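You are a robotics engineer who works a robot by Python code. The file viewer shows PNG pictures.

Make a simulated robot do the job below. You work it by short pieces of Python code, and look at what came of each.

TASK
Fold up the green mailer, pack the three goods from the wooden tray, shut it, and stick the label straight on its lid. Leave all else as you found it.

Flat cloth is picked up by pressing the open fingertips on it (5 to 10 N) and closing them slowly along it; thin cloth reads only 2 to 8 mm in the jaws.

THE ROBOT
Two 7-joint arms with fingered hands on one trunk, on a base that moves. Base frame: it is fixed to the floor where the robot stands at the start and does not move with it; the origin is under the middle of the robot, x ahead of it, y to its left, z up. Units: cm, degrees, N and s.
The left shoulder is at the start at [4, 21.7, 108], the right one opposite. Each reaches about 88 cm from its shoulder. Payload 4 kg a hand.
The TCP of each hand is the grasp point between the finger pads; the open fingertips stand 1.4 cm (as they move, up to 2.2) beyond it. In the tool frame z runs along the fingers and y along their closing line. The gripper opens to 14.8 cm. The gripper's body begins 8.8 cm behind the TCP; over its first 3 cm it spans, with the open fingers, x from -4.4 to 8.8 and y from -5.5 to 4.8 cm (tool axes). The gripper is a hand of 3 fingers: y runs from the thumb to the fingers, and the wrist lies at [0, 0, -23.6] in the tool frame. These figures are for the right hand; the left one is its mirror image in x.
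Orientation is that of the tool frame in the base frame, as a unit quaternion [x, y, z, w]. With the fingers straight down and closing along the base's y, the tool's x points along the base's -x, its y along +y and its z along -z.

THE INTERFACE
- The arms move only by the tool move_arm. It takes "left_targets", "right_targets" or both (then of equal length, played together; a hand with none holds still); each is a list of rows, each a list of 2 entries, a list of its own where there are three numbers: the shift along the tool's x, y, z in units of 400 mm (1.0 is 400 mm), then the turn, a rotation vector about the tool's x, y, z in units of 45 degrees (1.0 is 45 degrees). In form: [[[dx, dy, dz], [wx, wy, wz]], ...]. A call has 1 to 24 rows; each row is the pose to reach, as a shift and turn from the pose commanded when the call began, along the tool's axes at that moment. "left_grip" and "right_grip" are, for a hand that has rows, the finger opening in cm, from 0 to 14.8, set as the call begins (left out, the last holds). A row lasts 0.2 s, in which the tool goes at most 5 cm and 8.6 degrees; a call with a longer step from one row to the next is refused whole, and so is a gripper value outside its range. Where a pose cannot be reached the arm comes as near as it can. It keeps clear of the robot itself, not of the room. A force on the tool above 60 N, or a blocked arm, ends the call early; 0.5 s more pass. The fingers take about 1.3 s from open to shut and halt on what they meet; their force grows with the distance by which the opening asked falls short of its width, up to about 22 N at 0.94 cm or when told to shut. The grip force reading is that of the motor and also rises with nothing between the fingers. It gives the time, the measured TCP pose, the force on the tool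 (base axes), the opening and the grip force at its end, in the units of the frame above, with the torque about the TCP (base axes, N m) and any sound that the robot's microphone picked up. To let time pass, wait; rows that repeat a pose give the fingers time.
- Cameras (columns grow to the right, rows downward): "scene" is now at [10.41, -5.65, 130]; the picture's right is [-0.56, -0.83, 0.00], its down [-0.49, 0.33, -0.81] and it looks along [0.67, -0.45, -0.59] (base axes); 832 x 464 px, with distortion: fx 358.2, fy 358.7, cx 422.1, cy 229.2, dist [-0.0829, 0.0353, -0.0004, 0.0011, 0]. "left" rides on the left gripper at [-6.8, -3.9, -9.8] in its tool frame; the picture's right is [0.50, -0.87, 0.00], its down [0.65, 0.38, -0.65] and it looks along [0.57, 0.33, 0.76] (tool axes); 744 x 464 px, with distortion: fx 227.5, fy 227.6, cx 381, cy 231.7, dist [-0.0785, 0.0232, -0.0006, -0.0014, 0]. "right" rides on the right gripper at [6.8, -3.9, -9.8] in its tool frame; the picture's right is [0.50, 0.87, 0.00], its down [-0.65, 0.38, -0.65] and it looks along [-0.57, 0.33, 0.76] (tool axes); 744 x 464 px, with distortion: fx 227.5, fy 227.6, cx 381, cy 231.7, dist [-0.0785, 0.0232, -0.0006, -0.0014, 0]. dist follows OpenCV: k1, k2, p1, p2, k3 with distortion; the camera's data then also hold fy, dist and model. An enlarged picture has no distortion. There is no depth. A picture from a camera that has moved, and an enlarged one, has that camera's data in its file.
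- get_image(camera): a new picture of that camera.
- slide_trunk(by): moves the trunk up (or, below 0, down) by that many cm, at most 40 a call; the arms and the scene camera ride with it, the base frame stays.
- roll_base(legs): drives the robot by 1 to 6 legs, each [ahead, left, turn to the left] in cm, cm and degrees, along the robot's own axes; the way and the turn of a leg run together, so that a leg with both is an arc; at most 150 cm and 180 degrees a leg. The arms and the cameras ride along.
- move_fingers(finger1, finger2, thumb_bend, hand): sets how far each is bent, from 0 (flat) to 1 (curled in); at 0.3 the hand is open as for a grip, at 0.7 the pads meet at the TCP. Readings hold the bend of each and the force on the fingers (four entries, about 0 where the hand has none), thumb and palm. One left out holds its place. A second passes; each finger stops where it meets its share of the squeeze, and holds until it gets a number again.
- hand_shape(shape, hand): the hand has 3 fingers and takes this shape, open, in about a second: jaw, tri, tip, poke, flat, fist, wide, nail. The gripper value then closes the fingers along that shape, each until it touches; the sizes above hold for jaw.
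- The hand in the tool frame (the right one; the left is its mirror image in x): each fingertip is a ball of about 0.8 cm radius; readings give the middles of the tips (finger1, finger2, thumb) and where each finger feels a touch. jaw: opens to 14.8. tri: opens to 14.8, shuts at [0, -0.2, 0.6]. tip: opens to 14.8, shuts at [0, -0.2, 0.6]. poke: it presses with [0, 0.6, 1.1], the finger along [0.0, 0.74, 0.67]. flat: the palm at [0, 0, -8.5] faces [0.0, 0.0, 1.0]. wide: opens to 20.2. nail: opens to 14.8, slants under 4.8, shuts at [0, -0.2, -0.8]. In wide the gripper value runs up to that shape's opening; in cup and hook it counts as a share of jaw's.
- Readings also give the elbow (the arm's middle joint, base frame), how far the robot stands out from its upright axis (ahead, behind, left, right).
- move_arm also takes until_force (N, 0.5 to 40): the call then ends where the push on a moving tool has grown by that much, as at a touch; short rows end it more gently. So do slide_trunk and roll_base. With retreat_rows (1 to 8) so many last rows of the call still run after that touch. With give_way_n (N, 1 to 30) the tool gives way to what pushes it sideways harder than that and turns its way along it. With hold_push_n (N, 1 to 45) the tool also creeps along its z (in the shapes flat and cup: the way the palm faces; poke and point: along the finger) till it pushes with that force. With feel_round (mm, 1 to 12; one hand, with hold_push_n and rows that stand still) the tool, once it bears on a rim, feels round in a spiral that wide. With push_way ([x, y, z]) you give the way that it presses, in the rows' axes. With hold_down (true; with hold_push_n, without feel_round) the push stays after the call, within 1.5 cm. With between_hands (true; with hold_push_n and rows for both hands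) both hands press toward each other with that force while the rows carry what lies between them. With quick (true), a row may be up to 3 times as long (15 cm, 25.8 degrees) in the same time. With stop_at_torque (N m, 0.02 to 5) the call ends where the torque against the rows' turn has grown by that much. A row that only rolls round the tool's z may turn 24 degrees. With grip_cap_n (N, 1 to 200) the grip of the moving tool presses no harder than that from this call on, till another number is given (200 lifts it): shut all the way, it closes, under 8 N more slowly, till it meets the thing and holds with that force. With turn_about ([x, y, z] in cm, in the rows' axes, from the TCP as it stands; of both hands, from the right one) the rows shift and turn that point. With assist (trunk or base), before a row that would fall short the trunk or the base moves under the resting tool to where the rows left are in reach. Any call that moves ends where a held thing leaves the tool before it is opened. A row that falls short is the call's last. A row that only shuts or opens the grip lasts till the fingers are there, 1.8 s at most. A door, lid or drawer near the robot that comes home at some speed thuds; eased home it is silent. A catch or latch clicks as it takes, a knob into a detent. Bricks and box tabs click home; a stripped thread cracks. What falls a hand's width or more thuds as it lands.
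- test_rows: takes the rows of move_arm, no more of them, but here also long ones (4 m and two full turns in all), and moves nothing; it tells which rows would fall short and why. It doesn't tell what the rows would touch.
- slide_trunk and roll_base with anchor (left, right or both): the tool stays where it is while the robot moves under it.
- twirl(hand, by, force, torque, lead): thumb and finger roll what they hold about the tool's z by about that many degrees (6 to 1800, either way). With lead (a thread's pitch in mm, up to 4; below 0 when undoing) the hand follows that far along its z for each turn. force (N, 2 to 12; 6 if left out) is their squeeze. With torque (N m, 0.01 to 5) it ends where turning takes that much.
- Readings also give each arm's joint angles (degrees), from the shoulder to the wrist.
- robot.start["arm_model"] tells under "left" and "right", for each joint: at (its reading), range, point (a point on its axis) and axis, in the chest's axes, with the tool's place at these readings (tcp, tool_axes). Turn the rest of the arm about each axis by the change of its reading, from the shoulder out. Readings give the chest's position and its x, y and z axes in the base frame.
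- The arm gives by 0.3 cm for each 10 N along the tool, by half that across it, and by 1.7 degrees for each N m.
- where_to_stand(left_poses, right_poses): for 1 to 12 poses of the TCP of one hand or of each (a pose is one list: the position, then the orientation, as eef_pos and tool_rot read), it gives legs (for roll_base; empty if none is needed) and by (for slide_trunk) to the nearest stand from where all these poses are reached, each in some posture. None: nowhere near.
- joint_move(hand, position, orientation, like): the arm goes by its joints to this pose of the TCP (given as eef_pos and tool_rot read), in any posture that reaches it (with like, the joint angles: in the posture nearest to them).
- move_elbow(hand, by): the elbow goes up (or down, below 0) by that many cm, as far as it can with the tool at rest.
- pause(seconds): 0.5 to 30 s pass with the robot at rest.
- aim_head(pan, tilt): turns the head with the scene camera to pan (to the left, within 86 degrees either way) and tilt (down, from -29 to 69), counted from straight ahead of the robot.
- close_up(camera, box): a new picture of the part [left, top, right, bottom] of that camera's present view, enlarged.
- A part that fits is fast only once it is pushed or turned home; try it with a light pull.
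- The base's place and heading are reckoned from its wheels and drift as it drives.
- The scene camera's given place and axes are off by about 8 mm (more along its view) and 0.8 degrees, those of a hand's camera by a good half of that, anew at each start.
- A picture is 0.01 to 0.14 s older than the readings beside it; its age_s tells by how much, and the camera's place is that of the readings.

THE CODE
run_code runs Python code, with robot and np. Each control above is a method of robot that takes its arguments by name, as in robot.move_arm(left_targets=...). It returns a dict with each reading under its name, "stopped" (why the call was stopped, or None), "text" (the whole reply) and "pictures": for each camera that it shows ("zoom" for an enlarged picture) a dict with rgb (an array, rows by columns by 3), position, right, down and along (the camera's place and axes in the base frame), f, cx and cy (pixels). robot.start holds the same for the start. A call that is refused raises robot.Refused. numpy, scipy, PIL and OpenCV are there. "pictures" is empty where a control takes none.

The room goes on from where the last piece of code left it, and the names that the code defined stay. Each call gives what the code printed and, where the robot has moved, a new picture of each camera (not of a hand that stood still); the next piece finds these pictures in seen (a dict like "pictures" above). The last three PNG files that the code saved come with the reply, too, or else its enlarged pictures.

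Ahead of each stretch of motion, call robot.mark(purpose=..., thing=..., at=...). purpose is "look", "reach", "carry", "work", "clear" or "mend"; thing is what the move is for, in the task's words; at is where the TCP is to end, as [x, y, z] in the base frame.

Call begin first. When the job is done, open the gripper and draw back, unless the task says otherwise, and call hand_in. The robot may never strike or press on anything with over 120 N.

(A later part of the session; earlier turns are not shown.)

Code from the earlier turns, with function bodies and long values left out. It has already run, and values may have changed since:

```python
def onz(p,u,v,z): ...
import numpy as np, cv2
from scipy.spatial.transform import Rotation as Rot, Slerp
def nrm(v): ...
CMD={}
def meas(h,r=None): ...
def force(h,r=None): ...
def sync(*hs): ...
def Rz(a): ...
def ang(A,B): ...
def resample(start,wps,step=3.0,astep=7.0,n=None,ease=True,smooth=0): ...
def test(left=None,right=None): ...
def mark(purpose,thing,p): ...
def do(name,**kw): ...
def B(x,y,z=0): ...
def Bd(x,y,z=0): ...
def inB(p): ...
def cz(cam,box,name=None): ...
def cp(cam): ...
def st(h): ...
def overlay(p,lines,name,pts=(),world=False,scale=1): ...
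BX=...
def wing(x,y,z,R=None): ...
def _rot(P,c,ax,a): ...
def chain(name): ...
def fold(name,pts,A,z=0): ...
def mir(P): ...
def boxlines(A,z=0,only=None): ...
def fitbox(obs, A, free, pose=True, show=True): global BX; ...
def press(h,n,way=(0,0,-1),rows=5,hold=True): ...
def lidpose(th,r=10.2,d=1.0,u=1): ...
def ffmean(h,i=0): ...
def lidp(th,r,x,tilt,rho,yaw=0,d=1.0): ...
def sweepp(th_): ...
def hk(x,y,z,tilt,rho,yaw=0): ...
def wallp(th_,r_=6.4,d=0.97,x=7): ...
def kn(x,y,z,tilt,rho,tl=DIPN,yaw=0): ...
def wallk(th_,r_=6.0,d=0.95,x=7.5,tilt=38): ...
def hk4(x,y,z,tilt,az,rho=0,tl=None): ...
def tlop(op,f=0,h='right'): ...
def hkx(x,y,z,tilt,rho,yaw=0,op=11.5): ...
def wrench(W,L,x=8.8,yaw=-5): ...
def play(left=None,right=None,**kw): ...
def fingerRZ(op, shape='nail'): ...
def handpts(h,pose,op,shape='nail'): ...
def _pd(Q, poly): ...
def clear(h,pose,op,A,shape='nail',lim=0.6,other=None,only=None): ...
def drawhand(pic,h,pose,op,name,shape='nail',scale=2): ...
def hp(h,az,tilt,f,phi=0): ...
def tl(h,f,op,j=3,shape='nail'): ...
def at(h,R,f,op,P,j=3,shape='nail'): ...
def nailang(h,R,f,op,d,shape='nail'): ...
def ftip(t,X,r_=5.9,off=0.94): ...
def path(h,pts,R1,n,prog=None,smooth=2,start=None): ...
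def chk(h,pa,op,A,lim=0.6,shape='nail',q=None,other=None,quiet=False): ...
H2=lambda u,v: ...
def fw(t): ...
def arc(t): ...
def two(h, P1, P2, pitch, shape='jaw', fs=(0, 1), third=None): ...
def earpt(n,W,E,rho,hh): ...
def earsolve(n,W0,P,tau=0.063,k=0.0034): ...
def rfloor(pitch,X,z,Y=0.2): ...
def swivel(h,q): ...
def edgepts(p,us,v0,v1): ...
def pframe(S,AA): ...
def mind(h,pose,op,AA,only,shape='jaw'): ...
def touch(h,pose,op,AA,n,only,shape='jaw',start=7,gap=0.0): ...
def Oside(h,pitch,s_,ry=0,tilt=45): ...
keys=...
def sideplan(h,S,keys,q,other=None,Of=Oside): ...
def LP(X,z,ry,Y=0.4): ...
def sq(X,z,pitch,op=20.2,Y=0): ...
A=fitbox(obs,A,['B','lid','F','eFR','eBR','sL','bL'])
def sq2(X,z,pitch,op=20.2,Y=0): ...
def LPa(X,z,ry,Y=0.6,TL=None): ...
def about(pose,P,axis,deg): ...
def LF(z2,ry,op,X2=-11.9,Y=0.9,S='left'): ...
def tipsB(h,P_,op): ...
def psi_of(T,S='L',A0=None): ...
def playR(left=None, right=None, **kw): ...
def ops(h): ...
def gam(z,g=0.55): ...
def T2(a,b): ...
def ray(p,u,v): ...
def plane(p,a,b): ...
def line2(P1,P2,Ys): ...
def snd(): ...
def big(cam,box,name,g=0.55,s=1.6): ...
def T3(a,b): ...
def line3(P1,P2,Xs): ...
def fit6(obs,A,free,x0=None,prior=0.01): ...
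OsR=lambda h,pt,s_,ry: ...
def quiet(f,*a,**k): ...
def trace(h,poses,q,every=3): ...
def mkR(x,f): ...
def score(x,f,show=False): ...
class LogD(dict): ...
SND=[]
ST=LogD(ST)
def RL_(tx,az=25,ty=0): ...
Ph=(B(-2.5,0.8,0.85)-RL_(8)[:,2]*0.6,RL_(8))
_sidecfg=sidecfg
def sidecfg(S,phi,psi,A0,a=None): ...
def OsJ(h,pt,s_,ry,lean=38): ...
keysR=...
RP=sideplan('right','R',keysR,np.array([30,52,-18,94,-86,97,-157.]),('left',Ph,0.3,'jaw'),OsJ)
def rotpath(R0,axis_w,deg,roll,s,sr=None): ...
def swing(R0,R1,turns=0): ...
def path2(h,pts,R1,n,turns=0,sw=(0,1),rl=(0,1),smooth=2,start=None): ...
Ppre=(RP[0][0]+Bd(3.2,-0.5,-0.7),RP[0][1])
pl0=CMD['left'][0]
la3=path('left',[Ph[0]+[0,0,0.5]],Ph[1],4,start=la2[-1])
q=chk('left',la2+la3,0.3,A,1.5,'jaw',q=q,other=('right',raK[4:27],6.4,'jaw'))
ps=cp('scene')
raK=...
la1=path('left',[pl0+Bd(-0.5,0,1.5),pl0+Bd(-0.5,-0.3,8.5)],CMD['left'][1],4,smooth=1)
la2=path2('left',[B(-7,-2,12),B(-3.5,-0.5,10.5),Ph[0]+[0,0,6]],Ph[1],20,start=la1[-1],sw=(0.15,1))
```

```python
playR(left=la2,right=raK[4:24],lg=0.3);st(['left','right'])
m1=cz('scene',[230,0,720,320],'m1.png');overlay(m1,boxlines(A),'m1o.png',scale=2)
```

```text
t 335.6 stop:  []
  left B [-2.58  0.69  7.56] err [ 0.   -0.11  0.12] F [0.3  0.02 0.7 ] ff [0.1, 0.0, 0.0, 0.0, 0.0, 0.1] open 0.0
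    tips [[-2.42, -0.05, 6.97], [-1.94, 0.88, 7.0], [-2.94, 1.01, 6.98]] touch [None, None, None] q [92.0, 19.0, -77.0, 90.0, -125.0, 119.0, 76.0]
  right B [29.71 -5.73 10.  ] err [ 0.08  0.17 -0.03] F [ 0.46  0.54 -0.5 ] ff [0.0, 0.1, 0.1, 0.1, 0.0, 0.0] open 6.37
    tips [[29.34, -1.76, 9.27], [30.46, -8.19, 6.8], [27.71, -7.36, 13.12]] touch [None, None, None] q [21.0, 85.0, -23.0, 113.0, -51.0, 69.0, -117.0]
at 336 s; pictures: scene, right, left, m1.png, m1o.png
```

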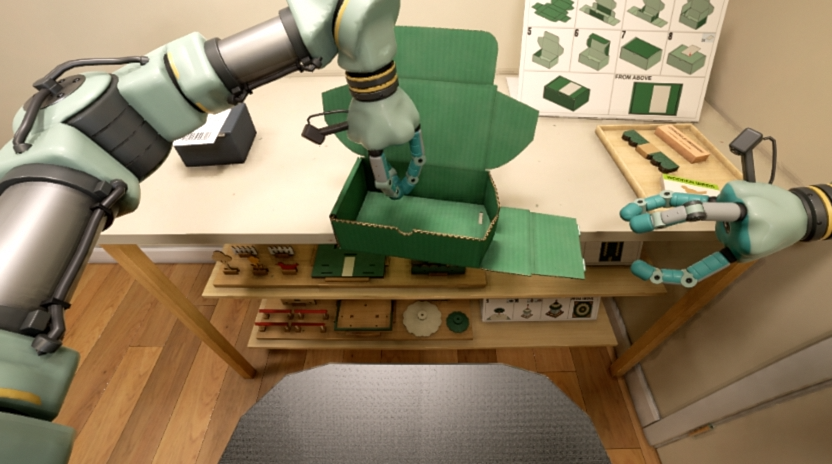

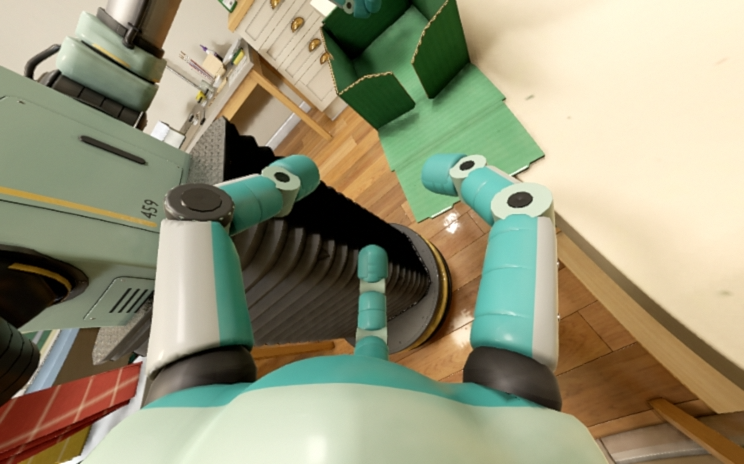

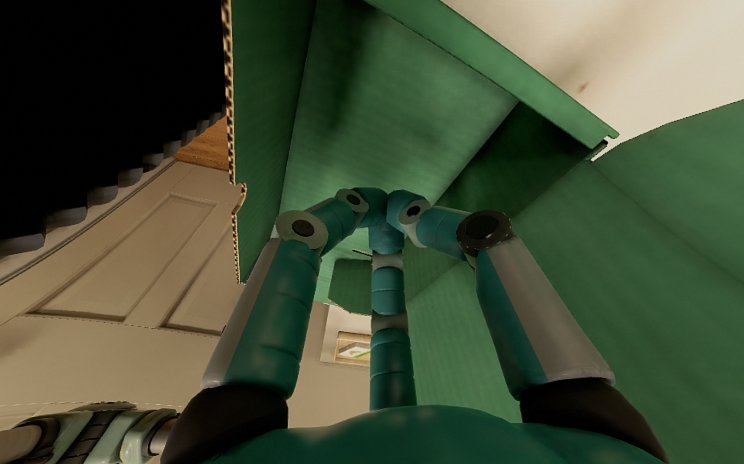

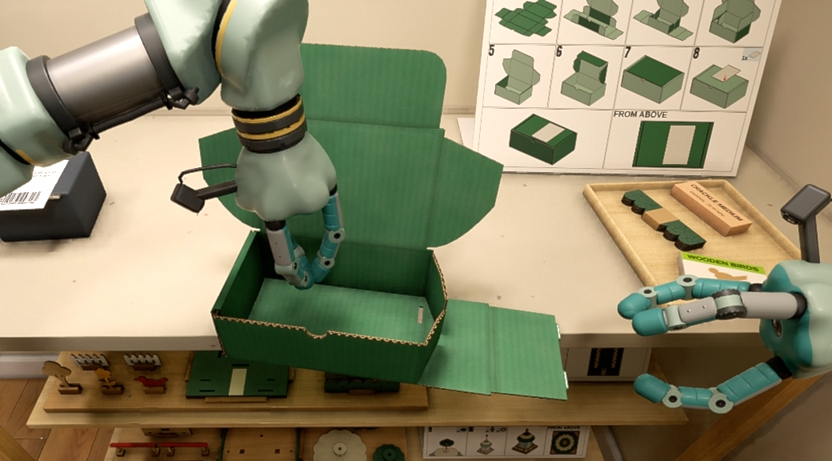

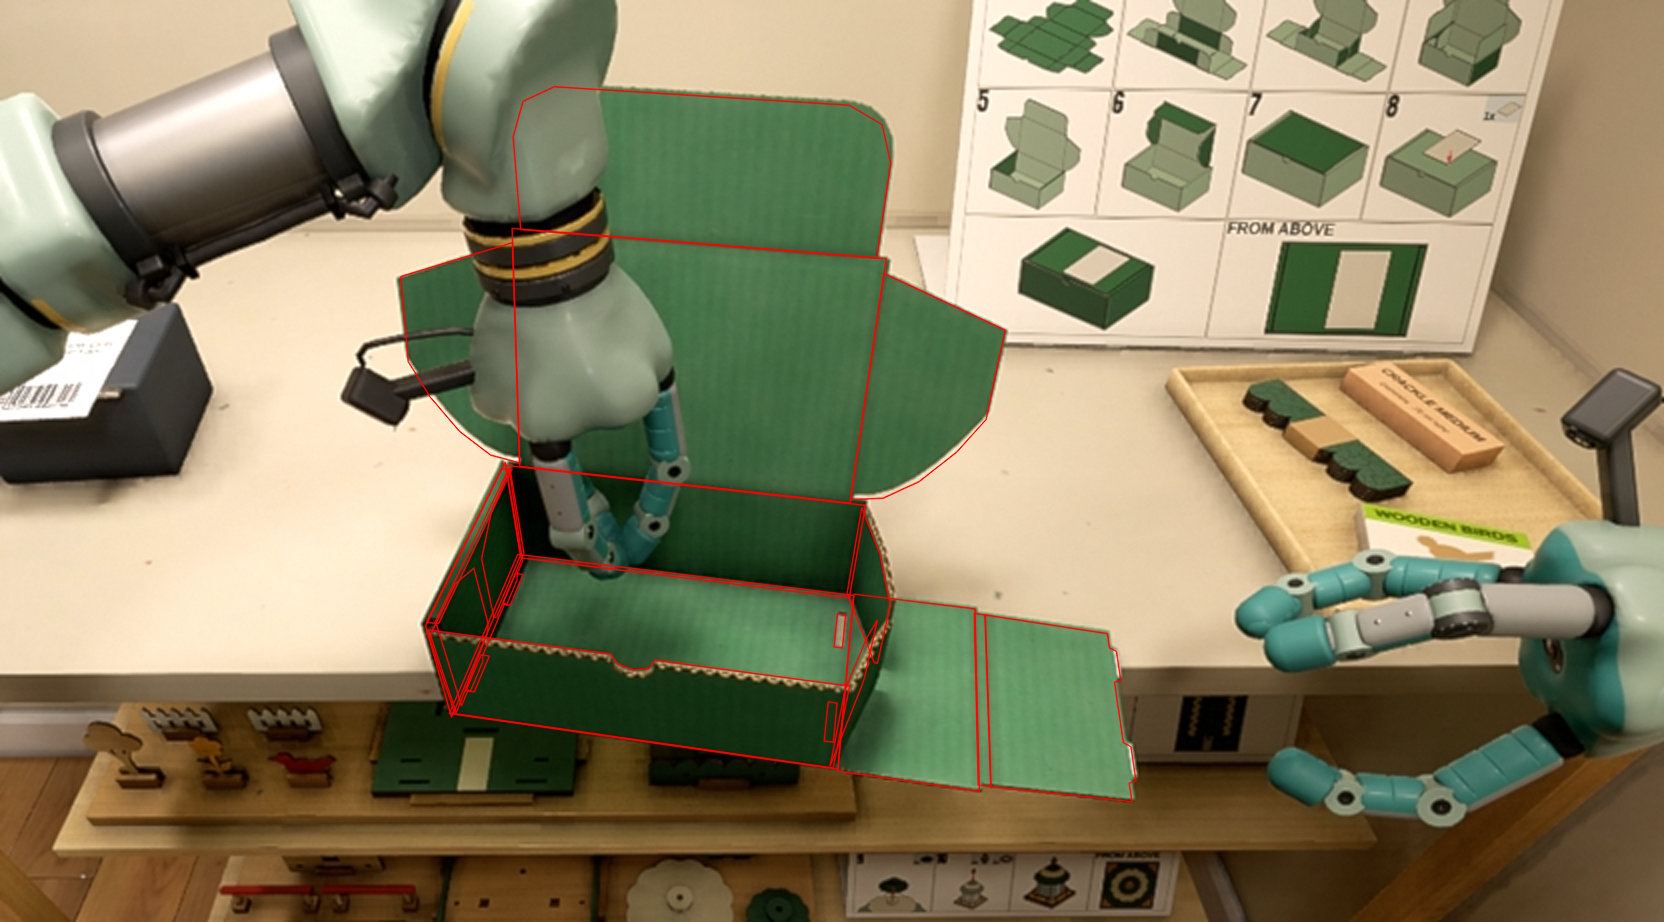

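```python
la3=path('left',[Ph[0]+[0,0,0.4]],Ph[1],6)
playR(left=la3,right=raK[24:]);
mark('work','green mailer floor',Ph[0])
press('left',14,rows=4);st(['left','right'])
pr=cp('right');overlay(gam(pr,0.8),boxlines(A),'pr.png',scale=1.5)
RPs=[(RP[0][0]+Bd(1.6,-0.2,-0.75),RP[0][1]),(RP[0][0]+Bd(0.2,0,-0.4),RP[0][1])]+RP[1:9]
print(test(right=RPs));print(test(right=RP[8::2]))
```

```text
t 338.8 stop:  []
  left B [-2.75  0.76  1.57] err [0. 0. 0.] F [-1.1   1.22 14.7 ] ff [0.1, 0.0, 0.0, 0.0, 0.0, 0.0] open 0.0
    tips [[-2.59, 0.02, 0.97], [-2.03, 0.9, 1.04], [-2.99, 1.01, 1.03]] touch [None, None, None] q [85.0, 20.0, -78.0, 92.0, -128.0, 114.0, 79.0]
  right B [27.27 -5.15  1.81] err [-0.18  0.15 -0.07] F [-0.34  0.58  0.7 ] ff [0.0, 0.1, 0.0, 0.0, 0.1, 0.0] open 6.37
    tips [[26.02, -1.64, 3.38], [28.07, -5.25, -2.22], [26.05, -8.62, 3.5]] touch [None, None, None] q [14.0, 74.0, -24.0, 109.0, -56.0, 65.0, -159.0]
every row is in reach
right fingertips at the last pose, as now bent (base frame): [[54.9, -68.3, 100.3], [51.5, -67.7, 94.4], [48.0, -67.7, 100.4]]
every row is in reach
right fingertips at the last pose, as now bent (base frame): [[54.4, -68.9, 90.6], [49.0, -67.9, 86.4], [52.2, -62.5, 89.3]]
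at 339 s; pictures: scene, right, left, pr.png
```

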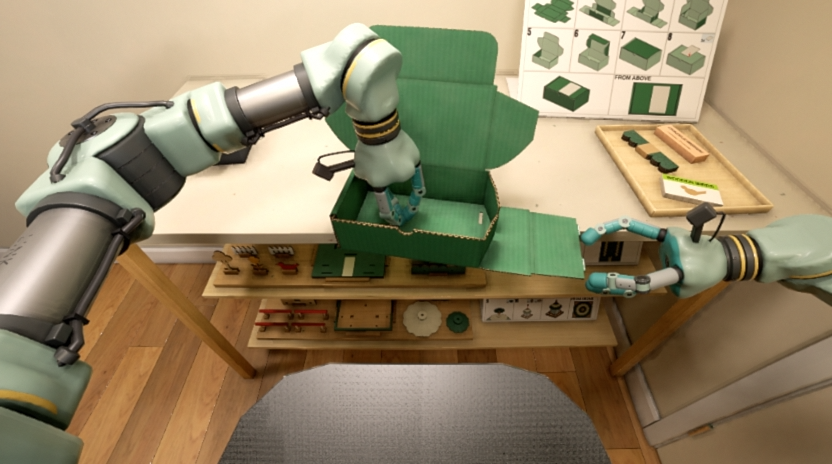

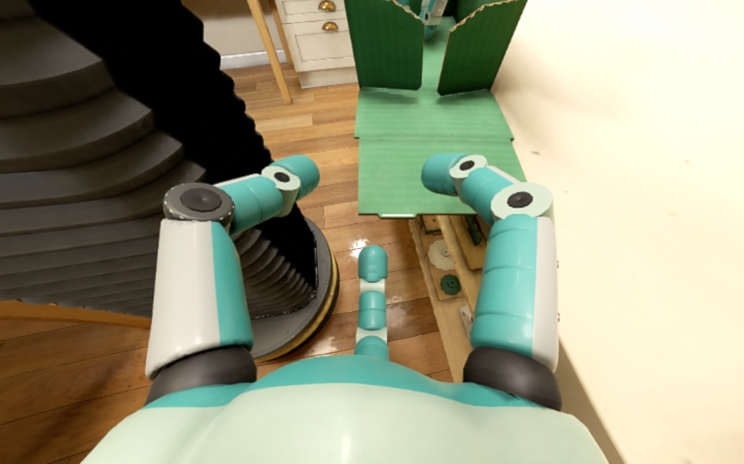

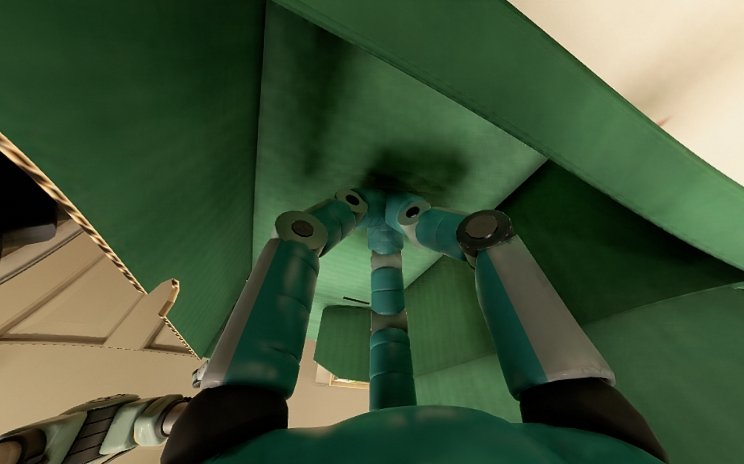

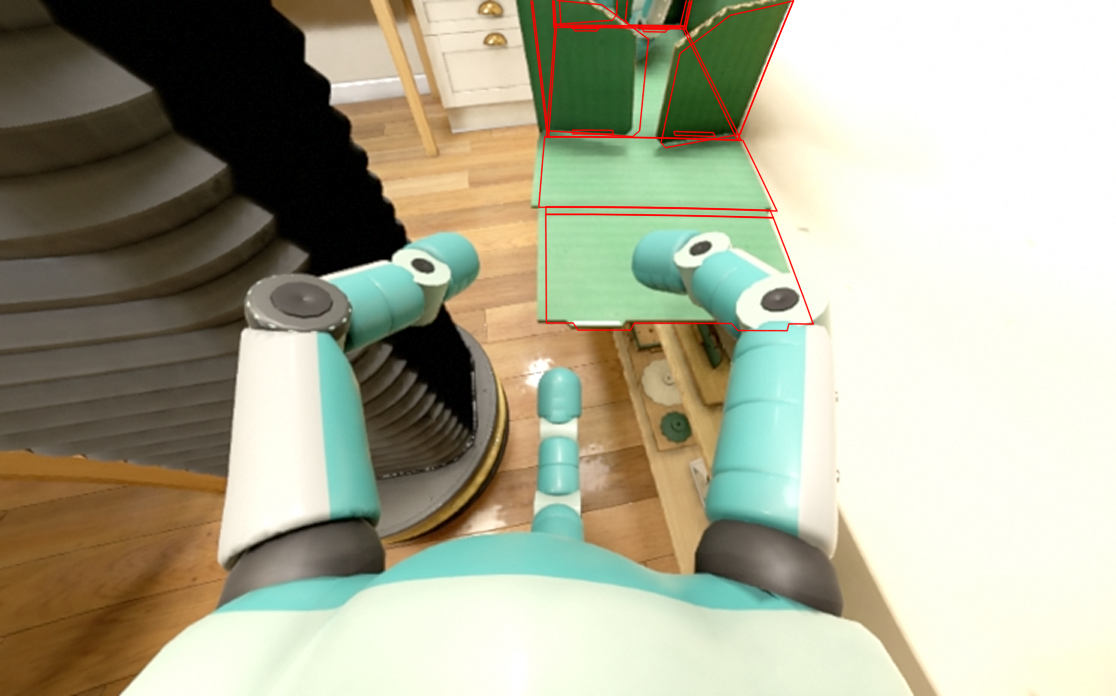

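```python
import inspect
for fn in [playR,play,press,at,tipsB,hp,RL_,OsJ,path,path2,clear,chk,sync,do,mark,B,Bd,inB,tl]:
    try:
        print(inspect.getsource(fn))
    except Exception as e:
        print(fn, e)
print(len(RPs),len(RP))
print(keysR)
m1=cz('scene',[230,0,720,320],'m1.png')
```

```text
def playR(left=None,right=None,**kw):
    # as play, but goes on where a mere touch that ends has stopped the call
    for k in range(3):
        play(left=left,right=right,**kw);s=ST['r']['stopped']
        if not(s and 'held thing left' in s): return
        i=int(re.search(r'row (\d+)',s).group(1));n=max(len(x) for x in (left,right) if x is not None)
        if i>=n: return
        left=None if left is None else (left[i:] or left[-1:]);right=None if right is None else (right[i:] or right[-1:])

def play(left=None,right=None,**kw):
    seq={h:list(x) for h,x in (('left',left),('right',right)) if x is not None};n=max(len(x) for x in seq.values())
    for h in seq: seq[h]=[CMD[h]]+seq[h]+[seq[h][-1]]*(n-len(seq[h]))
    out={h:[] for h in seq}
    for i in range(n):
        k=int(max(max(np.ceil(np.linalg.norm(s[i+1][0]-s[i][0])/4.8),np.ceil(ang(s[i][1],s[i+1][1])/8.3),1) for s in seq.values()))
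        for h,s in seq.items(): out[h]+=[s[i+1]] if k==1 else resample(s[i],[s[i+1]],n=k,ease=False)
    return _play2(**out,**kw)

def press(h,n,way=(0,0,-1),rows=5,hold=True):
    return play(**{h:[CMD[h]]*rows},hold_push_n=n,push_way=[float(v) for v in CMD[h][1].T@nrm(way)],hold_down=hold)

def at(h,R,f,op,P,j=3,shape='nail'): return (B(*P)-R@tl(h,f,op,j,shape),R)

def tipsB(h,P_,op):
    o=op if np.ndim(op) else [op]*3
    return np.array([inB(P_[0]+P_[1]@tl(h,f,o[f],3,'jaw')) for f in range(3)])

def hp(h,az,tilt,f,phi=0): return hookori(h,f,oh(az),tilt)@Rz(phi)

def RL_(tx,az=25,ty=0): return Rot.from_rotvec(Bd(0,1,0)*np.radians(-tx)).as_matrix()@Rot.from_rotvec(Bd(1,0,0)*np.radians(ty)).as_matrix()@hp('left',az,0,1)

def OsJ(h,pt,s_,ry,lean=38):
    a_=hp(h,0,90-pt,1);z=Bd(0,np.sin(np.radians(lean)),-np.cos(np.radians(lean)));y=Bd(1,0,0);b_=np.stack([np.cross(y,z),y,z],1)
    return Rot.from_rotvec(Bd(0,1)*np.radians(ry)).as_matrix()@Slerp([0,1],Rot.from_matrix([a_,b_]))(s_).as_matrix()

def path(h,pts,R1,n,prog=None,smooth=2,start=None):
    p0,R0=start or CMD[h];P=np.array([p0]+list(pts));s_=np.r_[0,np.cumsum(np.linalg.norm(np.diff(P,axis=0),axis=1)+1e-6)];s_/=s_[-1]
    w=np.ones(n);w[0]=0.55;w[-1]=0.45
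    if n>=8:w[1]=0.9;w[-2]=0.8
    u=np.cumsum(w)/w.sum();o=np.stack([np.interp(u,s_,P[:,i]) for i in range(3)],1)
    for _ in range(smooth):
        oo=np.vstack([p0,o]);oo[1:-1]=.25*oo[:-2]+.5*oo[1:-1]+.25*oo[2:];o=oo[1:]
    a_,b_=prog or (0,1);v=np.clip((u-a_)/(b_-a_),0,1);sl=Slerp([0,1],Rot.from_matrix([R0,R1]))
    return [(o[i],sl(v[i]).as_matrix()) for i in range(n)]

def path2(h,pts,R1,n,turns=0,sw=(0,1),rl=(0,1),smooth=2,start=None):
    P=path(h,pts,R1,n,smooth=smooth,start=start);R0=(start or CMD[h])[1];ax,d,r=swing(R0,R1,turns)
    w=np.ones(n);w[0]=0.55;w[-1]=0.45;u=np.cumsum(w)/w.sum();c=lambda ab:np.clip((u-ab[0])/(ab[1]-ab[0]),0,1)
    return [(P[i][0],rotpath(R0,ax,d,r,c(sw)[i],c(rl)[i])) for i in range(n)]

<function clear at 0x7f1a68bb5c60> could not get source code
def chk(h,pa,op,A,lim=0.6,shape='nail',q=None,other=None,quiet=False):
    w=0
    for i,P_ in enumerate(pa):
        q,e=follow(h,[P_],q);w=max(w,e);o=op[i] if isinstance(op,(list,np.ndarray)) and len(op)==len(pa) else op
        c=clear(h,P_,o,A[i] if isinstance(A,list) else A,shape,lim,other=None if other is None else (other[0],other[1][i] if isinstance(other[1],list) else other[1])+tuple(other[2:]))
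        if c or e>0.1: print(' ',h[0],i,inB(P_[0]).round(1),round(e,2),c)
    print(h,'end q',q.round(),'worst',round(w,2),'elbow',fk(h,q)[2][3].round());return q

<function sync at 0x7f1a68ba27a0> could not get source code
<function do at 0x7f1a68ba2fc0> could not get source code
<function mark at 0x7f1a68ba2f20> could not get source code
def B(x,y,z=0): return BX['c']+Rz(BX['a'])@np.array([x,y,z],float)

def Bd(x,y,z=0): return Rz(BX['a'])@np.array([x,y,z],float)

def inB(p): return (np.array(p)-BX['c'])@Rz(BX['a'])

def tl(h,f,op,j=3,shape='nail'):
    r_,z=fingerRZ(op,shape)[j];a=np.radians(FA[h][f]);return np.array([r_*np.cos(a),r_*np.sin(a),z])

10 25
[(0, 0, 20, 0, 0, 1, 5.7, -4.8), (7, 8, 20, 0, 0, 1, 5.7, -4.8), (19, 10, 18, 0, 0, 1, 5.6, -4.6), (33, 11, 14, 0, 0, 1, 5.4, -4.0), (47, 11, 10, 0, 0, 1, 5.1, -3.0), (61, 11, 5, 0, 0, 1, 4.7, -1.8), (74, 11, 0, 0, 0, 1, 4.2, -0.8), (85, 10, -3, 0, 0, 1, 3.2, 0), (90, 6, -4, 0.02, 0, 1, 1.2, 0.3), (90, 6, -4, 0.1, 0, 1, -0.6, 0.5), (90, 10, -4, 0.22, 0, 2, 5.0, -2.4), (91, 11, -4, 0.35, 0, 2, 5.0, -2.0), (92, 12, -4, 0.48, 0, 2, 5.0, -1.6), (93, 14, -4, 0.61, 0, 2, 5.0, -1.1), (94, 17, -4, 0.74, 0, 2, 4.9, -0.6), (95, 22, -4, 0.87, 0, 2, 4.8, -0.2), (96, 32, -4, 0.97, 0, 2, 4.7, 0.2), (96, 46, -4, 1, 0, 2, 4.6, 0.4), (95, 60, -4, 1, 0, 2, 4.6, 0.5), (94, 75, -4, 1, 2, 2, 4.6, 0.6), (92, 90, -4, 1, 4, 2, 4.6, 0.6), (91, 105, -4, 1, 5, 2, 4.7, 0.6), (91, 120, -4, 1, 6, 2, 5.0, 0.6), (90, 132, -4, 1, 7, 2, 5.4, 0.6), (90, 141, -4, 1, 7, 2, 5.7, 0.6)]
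at 339 s; pictures: m1.png
```

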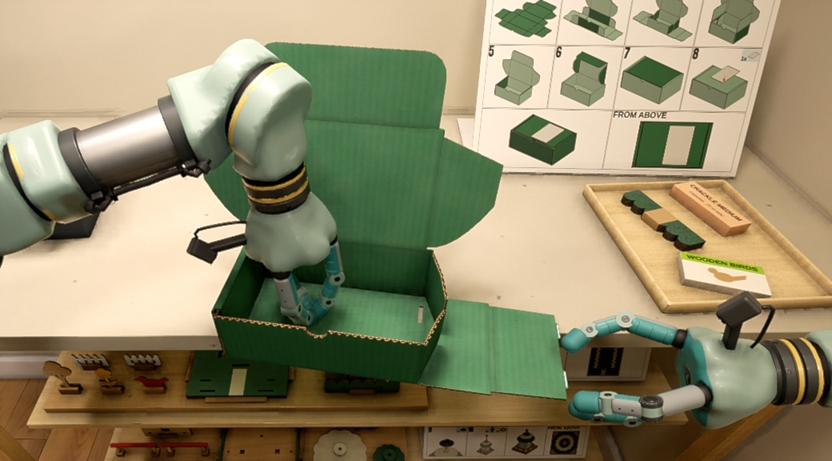

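```python
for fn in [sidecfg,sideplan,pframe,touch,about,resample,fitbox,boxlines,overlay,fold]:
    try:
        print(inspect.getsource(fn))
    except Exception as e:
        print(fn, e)
print(A)
for i,p in enumerate(RPs+RP[9:]):
    print(i,inB(p[0]).round(1),tipsB('right',p,6.4).round(1).tolist())
print(ops('right'),ops('left'))
print(ST['r']['text'])
```

```text
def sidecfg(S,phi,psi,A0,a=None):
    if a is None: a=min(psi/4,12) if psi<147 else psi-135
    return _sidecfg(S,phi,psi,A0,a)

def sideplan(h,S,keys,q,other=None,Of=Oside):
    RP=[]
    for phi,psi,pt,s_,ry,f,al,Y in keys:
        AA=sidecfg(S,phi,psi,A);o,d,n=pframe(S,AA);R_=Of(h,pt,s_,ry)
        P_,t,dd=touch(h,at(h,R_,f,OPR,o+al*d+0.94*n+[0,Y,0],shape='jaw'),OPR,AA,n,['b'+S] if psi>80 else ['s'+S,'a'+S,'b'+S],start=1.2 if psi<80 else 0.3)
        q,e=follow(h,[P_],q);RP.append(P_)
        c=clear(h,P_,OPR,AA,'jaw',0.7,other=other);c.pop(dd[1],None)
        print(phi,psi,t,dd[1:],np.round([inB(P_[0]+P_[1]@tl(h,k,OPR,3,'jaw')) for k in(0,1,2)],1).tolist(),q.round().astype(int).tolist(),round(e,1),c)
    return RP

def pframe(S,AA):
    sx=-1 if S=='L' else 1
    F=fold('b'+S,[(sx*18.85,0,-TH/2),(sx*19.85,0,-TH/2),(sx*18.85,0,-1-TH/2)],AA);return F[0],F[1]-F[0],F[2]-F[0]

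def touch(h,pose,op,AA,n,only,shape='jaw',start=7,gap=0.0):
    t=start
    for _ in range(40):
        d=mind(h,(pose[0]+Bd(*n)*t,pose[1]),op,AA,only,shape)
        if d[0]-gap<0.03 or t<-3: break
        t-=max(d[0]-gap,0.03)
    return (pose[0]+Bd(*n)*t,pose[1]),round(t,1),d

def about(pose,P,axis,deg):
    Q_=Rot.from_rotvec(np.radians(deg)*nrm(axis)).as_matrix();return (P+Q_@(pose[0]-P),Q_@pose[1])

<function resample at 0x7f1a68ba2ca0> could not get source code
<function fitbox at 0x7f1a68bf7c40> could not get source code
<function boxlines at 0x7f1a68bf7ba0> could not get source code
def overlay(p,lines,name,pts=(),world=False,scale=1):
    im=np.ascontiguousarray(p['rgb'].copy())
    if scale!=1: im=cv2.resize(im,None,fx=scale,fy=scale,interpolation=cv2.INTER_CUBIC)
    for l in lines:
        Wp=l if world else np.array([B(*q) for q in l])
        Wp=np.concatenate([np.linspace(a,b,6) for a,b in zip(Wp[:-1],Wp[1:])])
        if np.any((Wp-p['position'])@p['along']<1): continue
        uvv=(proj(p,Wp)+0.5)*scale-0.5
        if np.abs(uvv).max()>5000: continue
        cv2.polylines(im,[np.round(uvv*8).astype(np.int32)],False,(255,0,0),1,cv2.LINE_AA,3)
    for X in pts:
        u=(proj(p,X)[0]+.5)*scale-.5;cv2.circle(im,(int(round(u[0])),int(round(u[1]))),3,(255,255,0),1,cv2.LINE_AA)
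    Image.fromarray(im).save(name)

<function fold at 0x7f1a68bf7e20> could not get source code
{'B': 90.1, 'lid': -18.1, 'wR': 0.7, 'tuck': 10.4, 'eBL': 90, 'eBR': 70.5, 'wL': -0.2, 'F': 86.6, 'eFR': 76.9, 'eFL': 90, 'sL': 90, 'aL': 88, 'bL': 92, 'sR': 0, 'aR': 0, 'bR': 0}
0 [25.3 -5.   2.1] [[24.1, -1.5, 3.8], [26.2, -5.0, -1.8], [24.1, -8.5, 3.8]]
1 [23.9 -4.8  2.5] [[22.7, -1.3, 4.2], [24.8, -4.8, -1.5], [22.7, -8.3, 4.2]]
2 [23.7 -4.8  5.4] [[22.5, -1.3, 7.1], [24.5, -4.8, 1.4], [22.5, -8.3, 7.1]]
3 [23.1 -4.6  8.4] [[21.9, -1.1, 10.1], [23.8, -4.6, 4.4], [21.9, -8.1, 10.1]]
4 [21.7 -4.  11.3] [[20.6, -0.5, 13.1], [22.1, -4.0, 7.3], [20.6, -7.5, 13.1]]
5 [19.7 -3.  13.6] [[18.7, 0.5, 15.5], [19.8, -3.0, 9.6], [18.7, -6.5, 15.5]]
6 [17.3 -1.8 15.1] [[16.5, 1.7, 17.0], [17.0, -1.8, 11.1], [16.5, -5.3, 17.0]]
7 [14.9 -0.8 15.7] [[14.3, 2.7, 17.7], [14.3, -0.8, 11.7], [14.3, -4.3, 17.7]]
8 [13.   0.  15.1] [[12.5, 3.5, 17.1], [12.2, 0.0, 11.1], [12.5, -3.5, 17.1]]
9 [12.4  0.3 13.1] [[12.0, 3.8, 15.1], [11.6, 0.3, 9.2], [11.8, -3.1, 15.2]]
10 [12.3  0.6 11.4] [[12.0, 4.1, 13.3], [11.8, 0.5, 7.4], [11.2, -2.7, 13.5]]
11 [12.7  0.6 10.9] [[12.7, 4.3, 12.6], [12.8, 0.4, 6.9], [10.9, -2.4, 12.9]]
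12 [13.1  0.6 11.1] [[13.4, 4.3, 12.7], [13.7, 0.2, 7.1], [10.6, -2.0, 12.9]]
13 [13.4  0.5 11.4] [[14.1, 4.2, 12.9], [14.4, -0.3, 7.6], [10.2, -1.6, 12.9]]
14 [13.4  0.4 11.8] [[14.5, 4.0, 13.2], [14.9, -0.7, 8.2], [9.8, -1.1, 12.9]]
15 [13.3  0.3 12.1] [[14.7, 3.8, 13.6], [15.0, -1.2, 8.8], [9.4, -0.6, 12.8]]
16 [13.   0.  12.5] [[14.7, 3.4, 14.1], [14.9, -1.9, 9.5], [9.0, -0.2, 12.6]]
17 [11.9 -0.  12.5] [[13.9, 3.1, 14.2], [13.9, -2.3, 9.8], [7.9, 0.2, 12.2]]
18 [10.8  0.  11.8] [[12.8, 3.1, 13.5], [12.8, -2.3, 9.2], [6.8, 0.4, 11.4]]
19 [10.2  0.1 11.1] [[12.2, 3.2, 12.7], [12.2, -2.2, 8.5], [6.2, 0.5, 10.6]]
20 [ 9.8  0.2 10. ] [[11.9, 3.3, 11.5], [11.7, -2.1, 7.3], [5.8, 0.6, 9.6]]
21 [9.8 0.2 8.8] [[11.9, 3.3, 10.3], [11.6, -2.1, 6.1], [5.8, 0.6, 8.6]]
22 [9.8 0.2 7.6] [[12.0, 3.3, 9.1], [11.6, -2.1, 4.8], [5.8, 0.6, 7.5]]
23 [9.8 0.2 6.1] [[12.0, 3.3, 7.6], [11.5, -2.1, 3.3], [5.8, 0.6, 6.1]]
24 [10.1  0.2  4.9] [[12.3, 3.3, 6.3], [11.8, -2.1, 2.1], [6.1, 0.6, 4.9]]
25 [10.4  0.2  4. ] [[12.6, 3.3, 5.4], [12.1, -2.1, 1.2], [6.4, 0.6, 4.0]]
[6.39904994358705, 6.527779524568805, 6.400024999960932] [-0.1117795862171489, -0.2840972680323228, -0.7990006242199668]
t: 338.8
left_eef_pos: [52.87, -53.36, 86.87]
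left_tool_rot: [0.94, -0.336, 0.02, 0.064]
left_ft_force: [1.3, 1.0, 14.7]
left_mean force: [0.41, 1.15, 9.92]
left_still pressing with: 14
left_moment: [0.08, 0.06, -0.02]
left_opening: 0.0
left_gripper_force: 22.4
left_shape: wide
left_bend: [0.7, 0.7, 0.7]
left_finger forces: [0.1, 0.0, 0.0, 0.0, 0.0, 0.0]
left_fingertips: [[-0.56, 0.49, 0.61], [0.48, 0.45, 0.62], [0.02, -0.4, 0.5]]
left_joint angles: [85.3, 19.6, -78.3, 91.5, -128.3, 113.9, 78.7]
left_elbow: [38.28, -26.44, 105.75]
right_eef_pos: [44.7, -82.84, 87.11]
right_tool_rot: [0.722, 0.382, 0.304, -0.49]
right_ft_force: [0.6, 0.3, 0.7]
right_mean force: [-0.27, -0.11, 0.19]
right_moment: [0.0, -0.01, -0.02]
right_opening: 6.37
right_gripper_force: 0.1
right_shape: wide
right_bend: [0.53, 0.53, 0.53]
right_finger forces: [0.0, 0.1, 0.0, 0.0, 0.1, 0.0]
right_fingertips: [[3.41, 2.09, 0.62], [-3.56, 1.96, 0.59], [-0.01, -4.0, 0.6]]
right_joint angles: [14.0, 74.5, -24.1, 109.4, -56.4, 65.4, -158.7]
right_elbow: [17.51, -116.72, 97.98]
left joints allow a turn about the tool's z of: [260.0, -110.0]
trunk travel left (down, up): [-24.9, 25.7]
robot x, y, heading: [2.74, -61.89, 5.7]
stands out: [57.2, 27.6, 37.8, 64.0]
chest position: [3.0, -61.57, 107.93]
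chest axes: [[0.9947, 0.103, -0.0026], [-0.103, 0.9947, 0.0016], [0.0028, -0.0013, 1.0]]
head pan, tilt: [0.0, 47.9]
at 339 s; pictures: none, as the robot has not moved
```

```python
mark('work','right side wall of the green mailer',RPs[-1][0])
playR(right=RPs)
print(ST['r']['stopped'],force('right'),force('left'))
print(tipsB('right',meas('right'),ops('right')).round(1))
m1=cz('scene',[230,0,720,320],'m1.png')
```

```text
None [-0.04  0.61  1.3 ] [-1.6   1.07 13.7 ]
[[11.9  4.  15. ]
 [11.5  0.5  8.9]
 [11.8 -2.9 15. ]]
at 342 s; pictures: scene, right, m1.png
```

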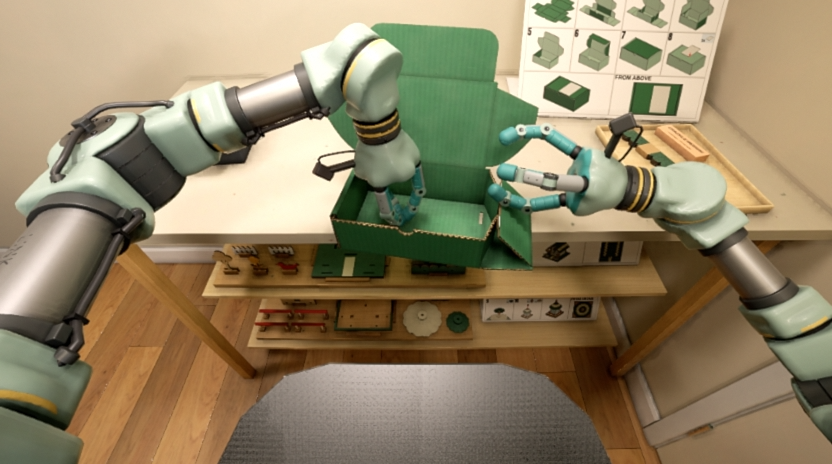

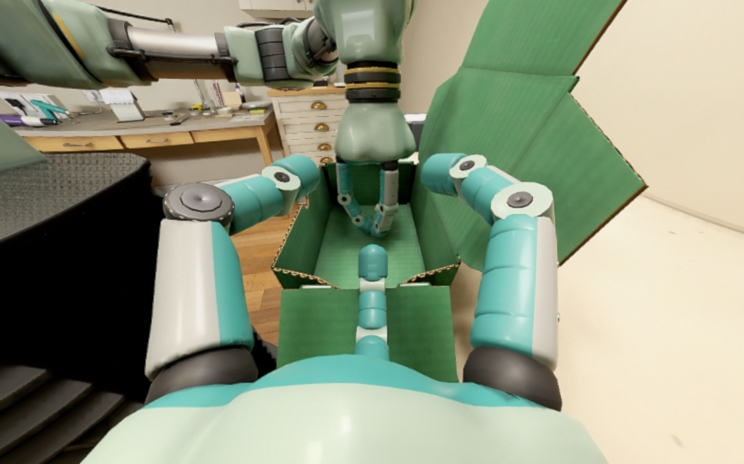

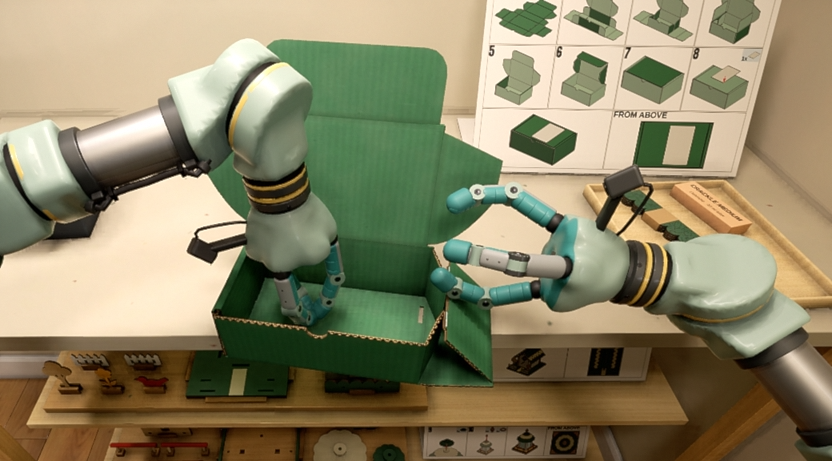

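```python
z1=cz('scene',[440,150,580,290],'z1.png')
r1=cz('right',[250,200,490,380],'r1.png')
print(SND[-3:])
```

```text
[]
at 342 s; pictures: z1.png, r1.png
```

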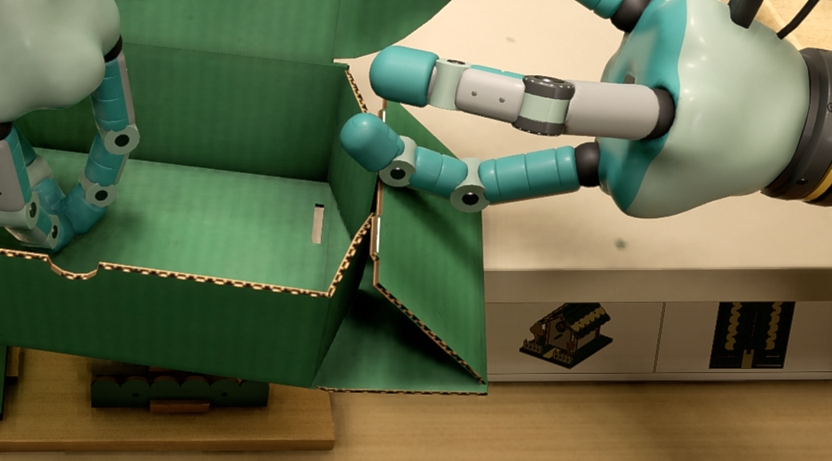

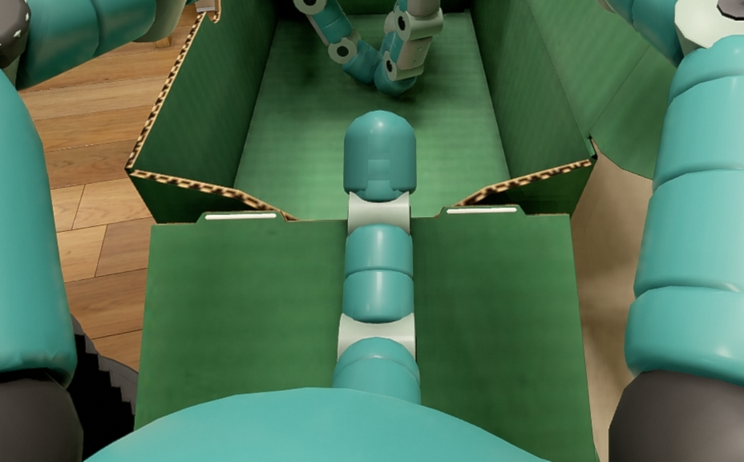

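```python
L=boxlines(A)
print(len(L))
A0={k:0 for k in A}
for l in boxlines(A0): print(np.round(l,2)[:,:2].tolist())
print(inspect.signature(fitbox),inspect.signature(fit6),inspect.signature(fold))
```

```text
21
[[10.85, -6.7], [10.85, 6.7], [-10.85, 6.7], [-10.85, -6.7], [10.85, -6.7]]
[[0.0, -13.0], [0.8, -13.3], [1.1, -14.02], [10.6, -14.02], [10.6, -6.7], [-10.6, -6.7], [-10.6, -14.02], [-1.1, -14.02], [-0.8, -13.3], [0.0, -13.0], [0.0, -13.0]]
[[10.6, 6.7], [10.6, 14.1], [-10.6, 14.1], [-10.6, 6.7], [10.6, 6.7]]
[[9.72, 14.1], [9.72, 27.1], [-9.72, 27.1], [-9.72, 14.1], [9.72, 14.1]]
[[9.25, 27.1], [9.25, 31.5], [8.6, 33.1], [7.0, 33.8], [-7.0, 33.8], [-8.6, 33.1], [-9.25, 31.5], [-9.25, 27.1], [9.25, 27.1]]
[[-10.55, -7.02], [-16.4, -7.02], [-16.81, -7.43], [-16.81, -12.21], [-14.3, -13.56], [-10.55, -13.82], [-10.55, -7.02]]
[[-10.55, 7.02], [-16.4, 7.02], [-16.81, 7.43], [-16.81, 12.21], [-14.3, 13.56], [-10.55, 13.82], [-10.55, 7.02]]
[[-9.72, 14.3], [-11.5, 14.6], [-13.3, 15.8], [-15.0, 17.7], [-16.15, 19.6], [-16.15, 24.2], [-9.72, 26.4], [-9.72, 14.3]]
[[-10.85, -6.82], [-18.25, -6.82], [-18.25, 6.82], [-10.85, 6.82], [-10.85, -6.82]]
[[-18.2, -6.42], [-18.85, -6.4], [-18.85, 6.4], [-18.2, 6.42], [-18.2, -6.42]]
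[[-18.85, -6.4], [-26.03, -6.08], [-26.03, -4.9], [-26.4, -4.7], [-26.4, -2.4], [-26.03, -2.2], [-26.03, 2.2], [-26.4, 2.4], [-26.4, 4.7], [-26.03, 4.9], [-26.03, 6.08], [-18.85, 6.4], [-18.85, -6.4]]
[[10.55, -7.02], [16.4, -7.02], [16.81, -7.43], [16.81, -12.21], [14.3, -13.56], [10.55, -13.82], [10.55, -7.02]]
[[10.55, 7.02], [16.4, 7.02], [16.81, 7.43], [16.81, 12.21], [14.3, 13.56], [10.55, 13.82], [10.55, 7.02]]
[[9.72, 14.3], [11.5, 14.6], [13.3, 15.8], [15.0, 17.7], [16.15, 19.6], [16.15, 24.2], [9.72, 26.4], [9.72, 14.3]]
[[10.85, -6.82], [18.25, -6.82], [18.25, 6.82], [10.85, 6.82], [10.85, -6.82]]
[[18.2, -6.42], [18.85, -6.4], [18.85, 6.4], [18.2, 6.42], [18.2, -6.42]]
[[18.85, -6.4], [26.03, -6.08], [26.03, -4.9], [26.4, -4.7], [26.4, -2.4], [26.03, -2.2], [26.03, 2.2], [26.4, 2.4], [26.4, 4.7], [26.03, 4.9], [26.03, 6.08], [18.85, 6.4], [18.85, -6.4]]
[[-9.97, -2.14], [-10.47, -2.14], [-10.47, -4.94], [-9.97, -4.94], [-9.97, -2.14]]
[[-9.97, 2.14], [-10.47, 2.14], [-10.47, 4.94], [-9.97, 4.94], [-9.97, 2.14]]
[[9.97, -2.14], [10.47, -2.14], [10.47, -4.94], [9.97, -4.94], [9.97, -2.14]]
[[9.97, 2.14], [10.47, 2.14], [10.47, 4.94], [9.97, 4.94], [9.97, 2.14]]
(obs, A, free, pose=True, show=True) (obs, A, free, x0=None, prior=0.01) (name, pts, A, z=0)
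at 342 s; pictures: none, as the robot has not moved
```

```python
A1=dict(A,sR=8,aR=40,bR=70)
obs=[(z1,'F',(10.6,-14.02),(331,294)),(z1,'B',(10.6,14.1),(347,65)),(z1,'sR',(10.85,-6.82),(317,389)),(z1,'sR',(18.25,-6.82),(487,392)),
(z1,'bR',(18.85,-6.4),(486,382)),(z1,'bR',(26.03,-6.08),(377,287)),(r1,'bR',(26.03,-6.08),(151,224)),(r1,'bR',(26.03,6.08),(570,213)),
(r1,'F',(10.6,-14.02),(126,170)),(r1,'B',(10.6,14.1),(594,158)),(r1,'eFR',(14.3,-13.56),(240,194)),(r1,'eBR',(14.3,13.56),(487,186)),(z1,'eFR',(16.81,-12.21),(373,214)),
(z1,'base',(9.97,2.14),(312,243)),(z1,'base',(10.47,4.94),(326,204)),(m1,'F',(-10.6,-14.02),(215,318))]
BX0=dict(BX)
r=fitbox(obs,A1,['sR','aR','bR','eFR','eBR','F','B'])
print(r,BX)
```

```text
pose [ -0.09  29.2  -10.12] {'sR': 13.4, 'aR': 82.5, 'bR': 42.6, 'eFR': 73.2, 'eBR': 74.4, 'F': 83.8, 'B': 84.8} res [0.23 0.31 0.16 0.06 0.12 0.05 0.22 0.15 0.25 0.1  0.09 0.06 0.17 0.15 0.21 0.14]
{'B': 84.8, 'lid': -18.1, 'wR': 0.7, 'tuck': 10.4, 'eBL': 90, 'eBR': 74.4, 'wL': -0.2, 'F': 83.8, 'eFR': 73.2, 'eFL': 90, 'sL': 90, 'aL': 88, 'bL': 92, 'sR': 13.4, 'aR': 82.5, 'bR': 42.6} {'c': array([-0.09, 29.2 , 85.3 ]), 'a': np.float64(-10.119500456782998)}
at 342 s; pictures: none, as the robot has not moved
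```

```python
A1=r
overlay(z1,boxlines(A1),'o1.png',scale=2);overlay(r1,boxlines(A1),'o2.png',scale=2)
for nm,pts in [('eFR',[(10.55,-7.02),(16.4,-7.02),(16.81,-7.43),(16.81,-12.21),(14.3,-13.56),(10.55,-13.82)]),('eBR',[(10.55,7.02),(16.4,7.02),(16.81,7.43),(16.81,12.21),(14.3,13.56),(10.55,13.82)]),('sR',[(10.85,0),(18.2,0)]),('bR',[(18.85,0),(26.03,0),(26.4,0)])]:
    print(nm,np.round(fold(nm,pts,A1),2).tolist())
print(tipsB('right',meas('right'),ops('right')).round(1),tipsB('left',meas('left'),ops('left')).round(1))
```

```text
eFR [[10.42, -6.69, 0.18], [12.11, -1.13, 0.79], [12.23, -0.78, 1.24], [12.23, -1.3, 5.99], [11.5, -3.83, 7.07], [10.42, -7.43, 6.94]]
eBR [[10.42, 6.69, 0.18], [11.99, 1.08, 0.69], [12.1, 0.72, 1.14], [12.1, 1.16, 5.9], [11.42, 3.69, 7.02], [10.42, 7.31, 6.95]]
sR [[10.82, 0.0, -0.0], [17.97, 0.0, 1.7]]
bR [[17.84, 0.0, 2.11], [12.46, 0.0, 6.86], [12.19, 0.0, 7.11]]
[[11.7  4.1 15. ]
 [11.3  0.6  8.9]
 [11.6 -2.8 15. ]] [[-2.9  0.2  1. ]
 [-2.3  1.2  1.1]
 [-3.2  1.2  0.9]]
at 342 s; pictures: o1.png, o2.png
```

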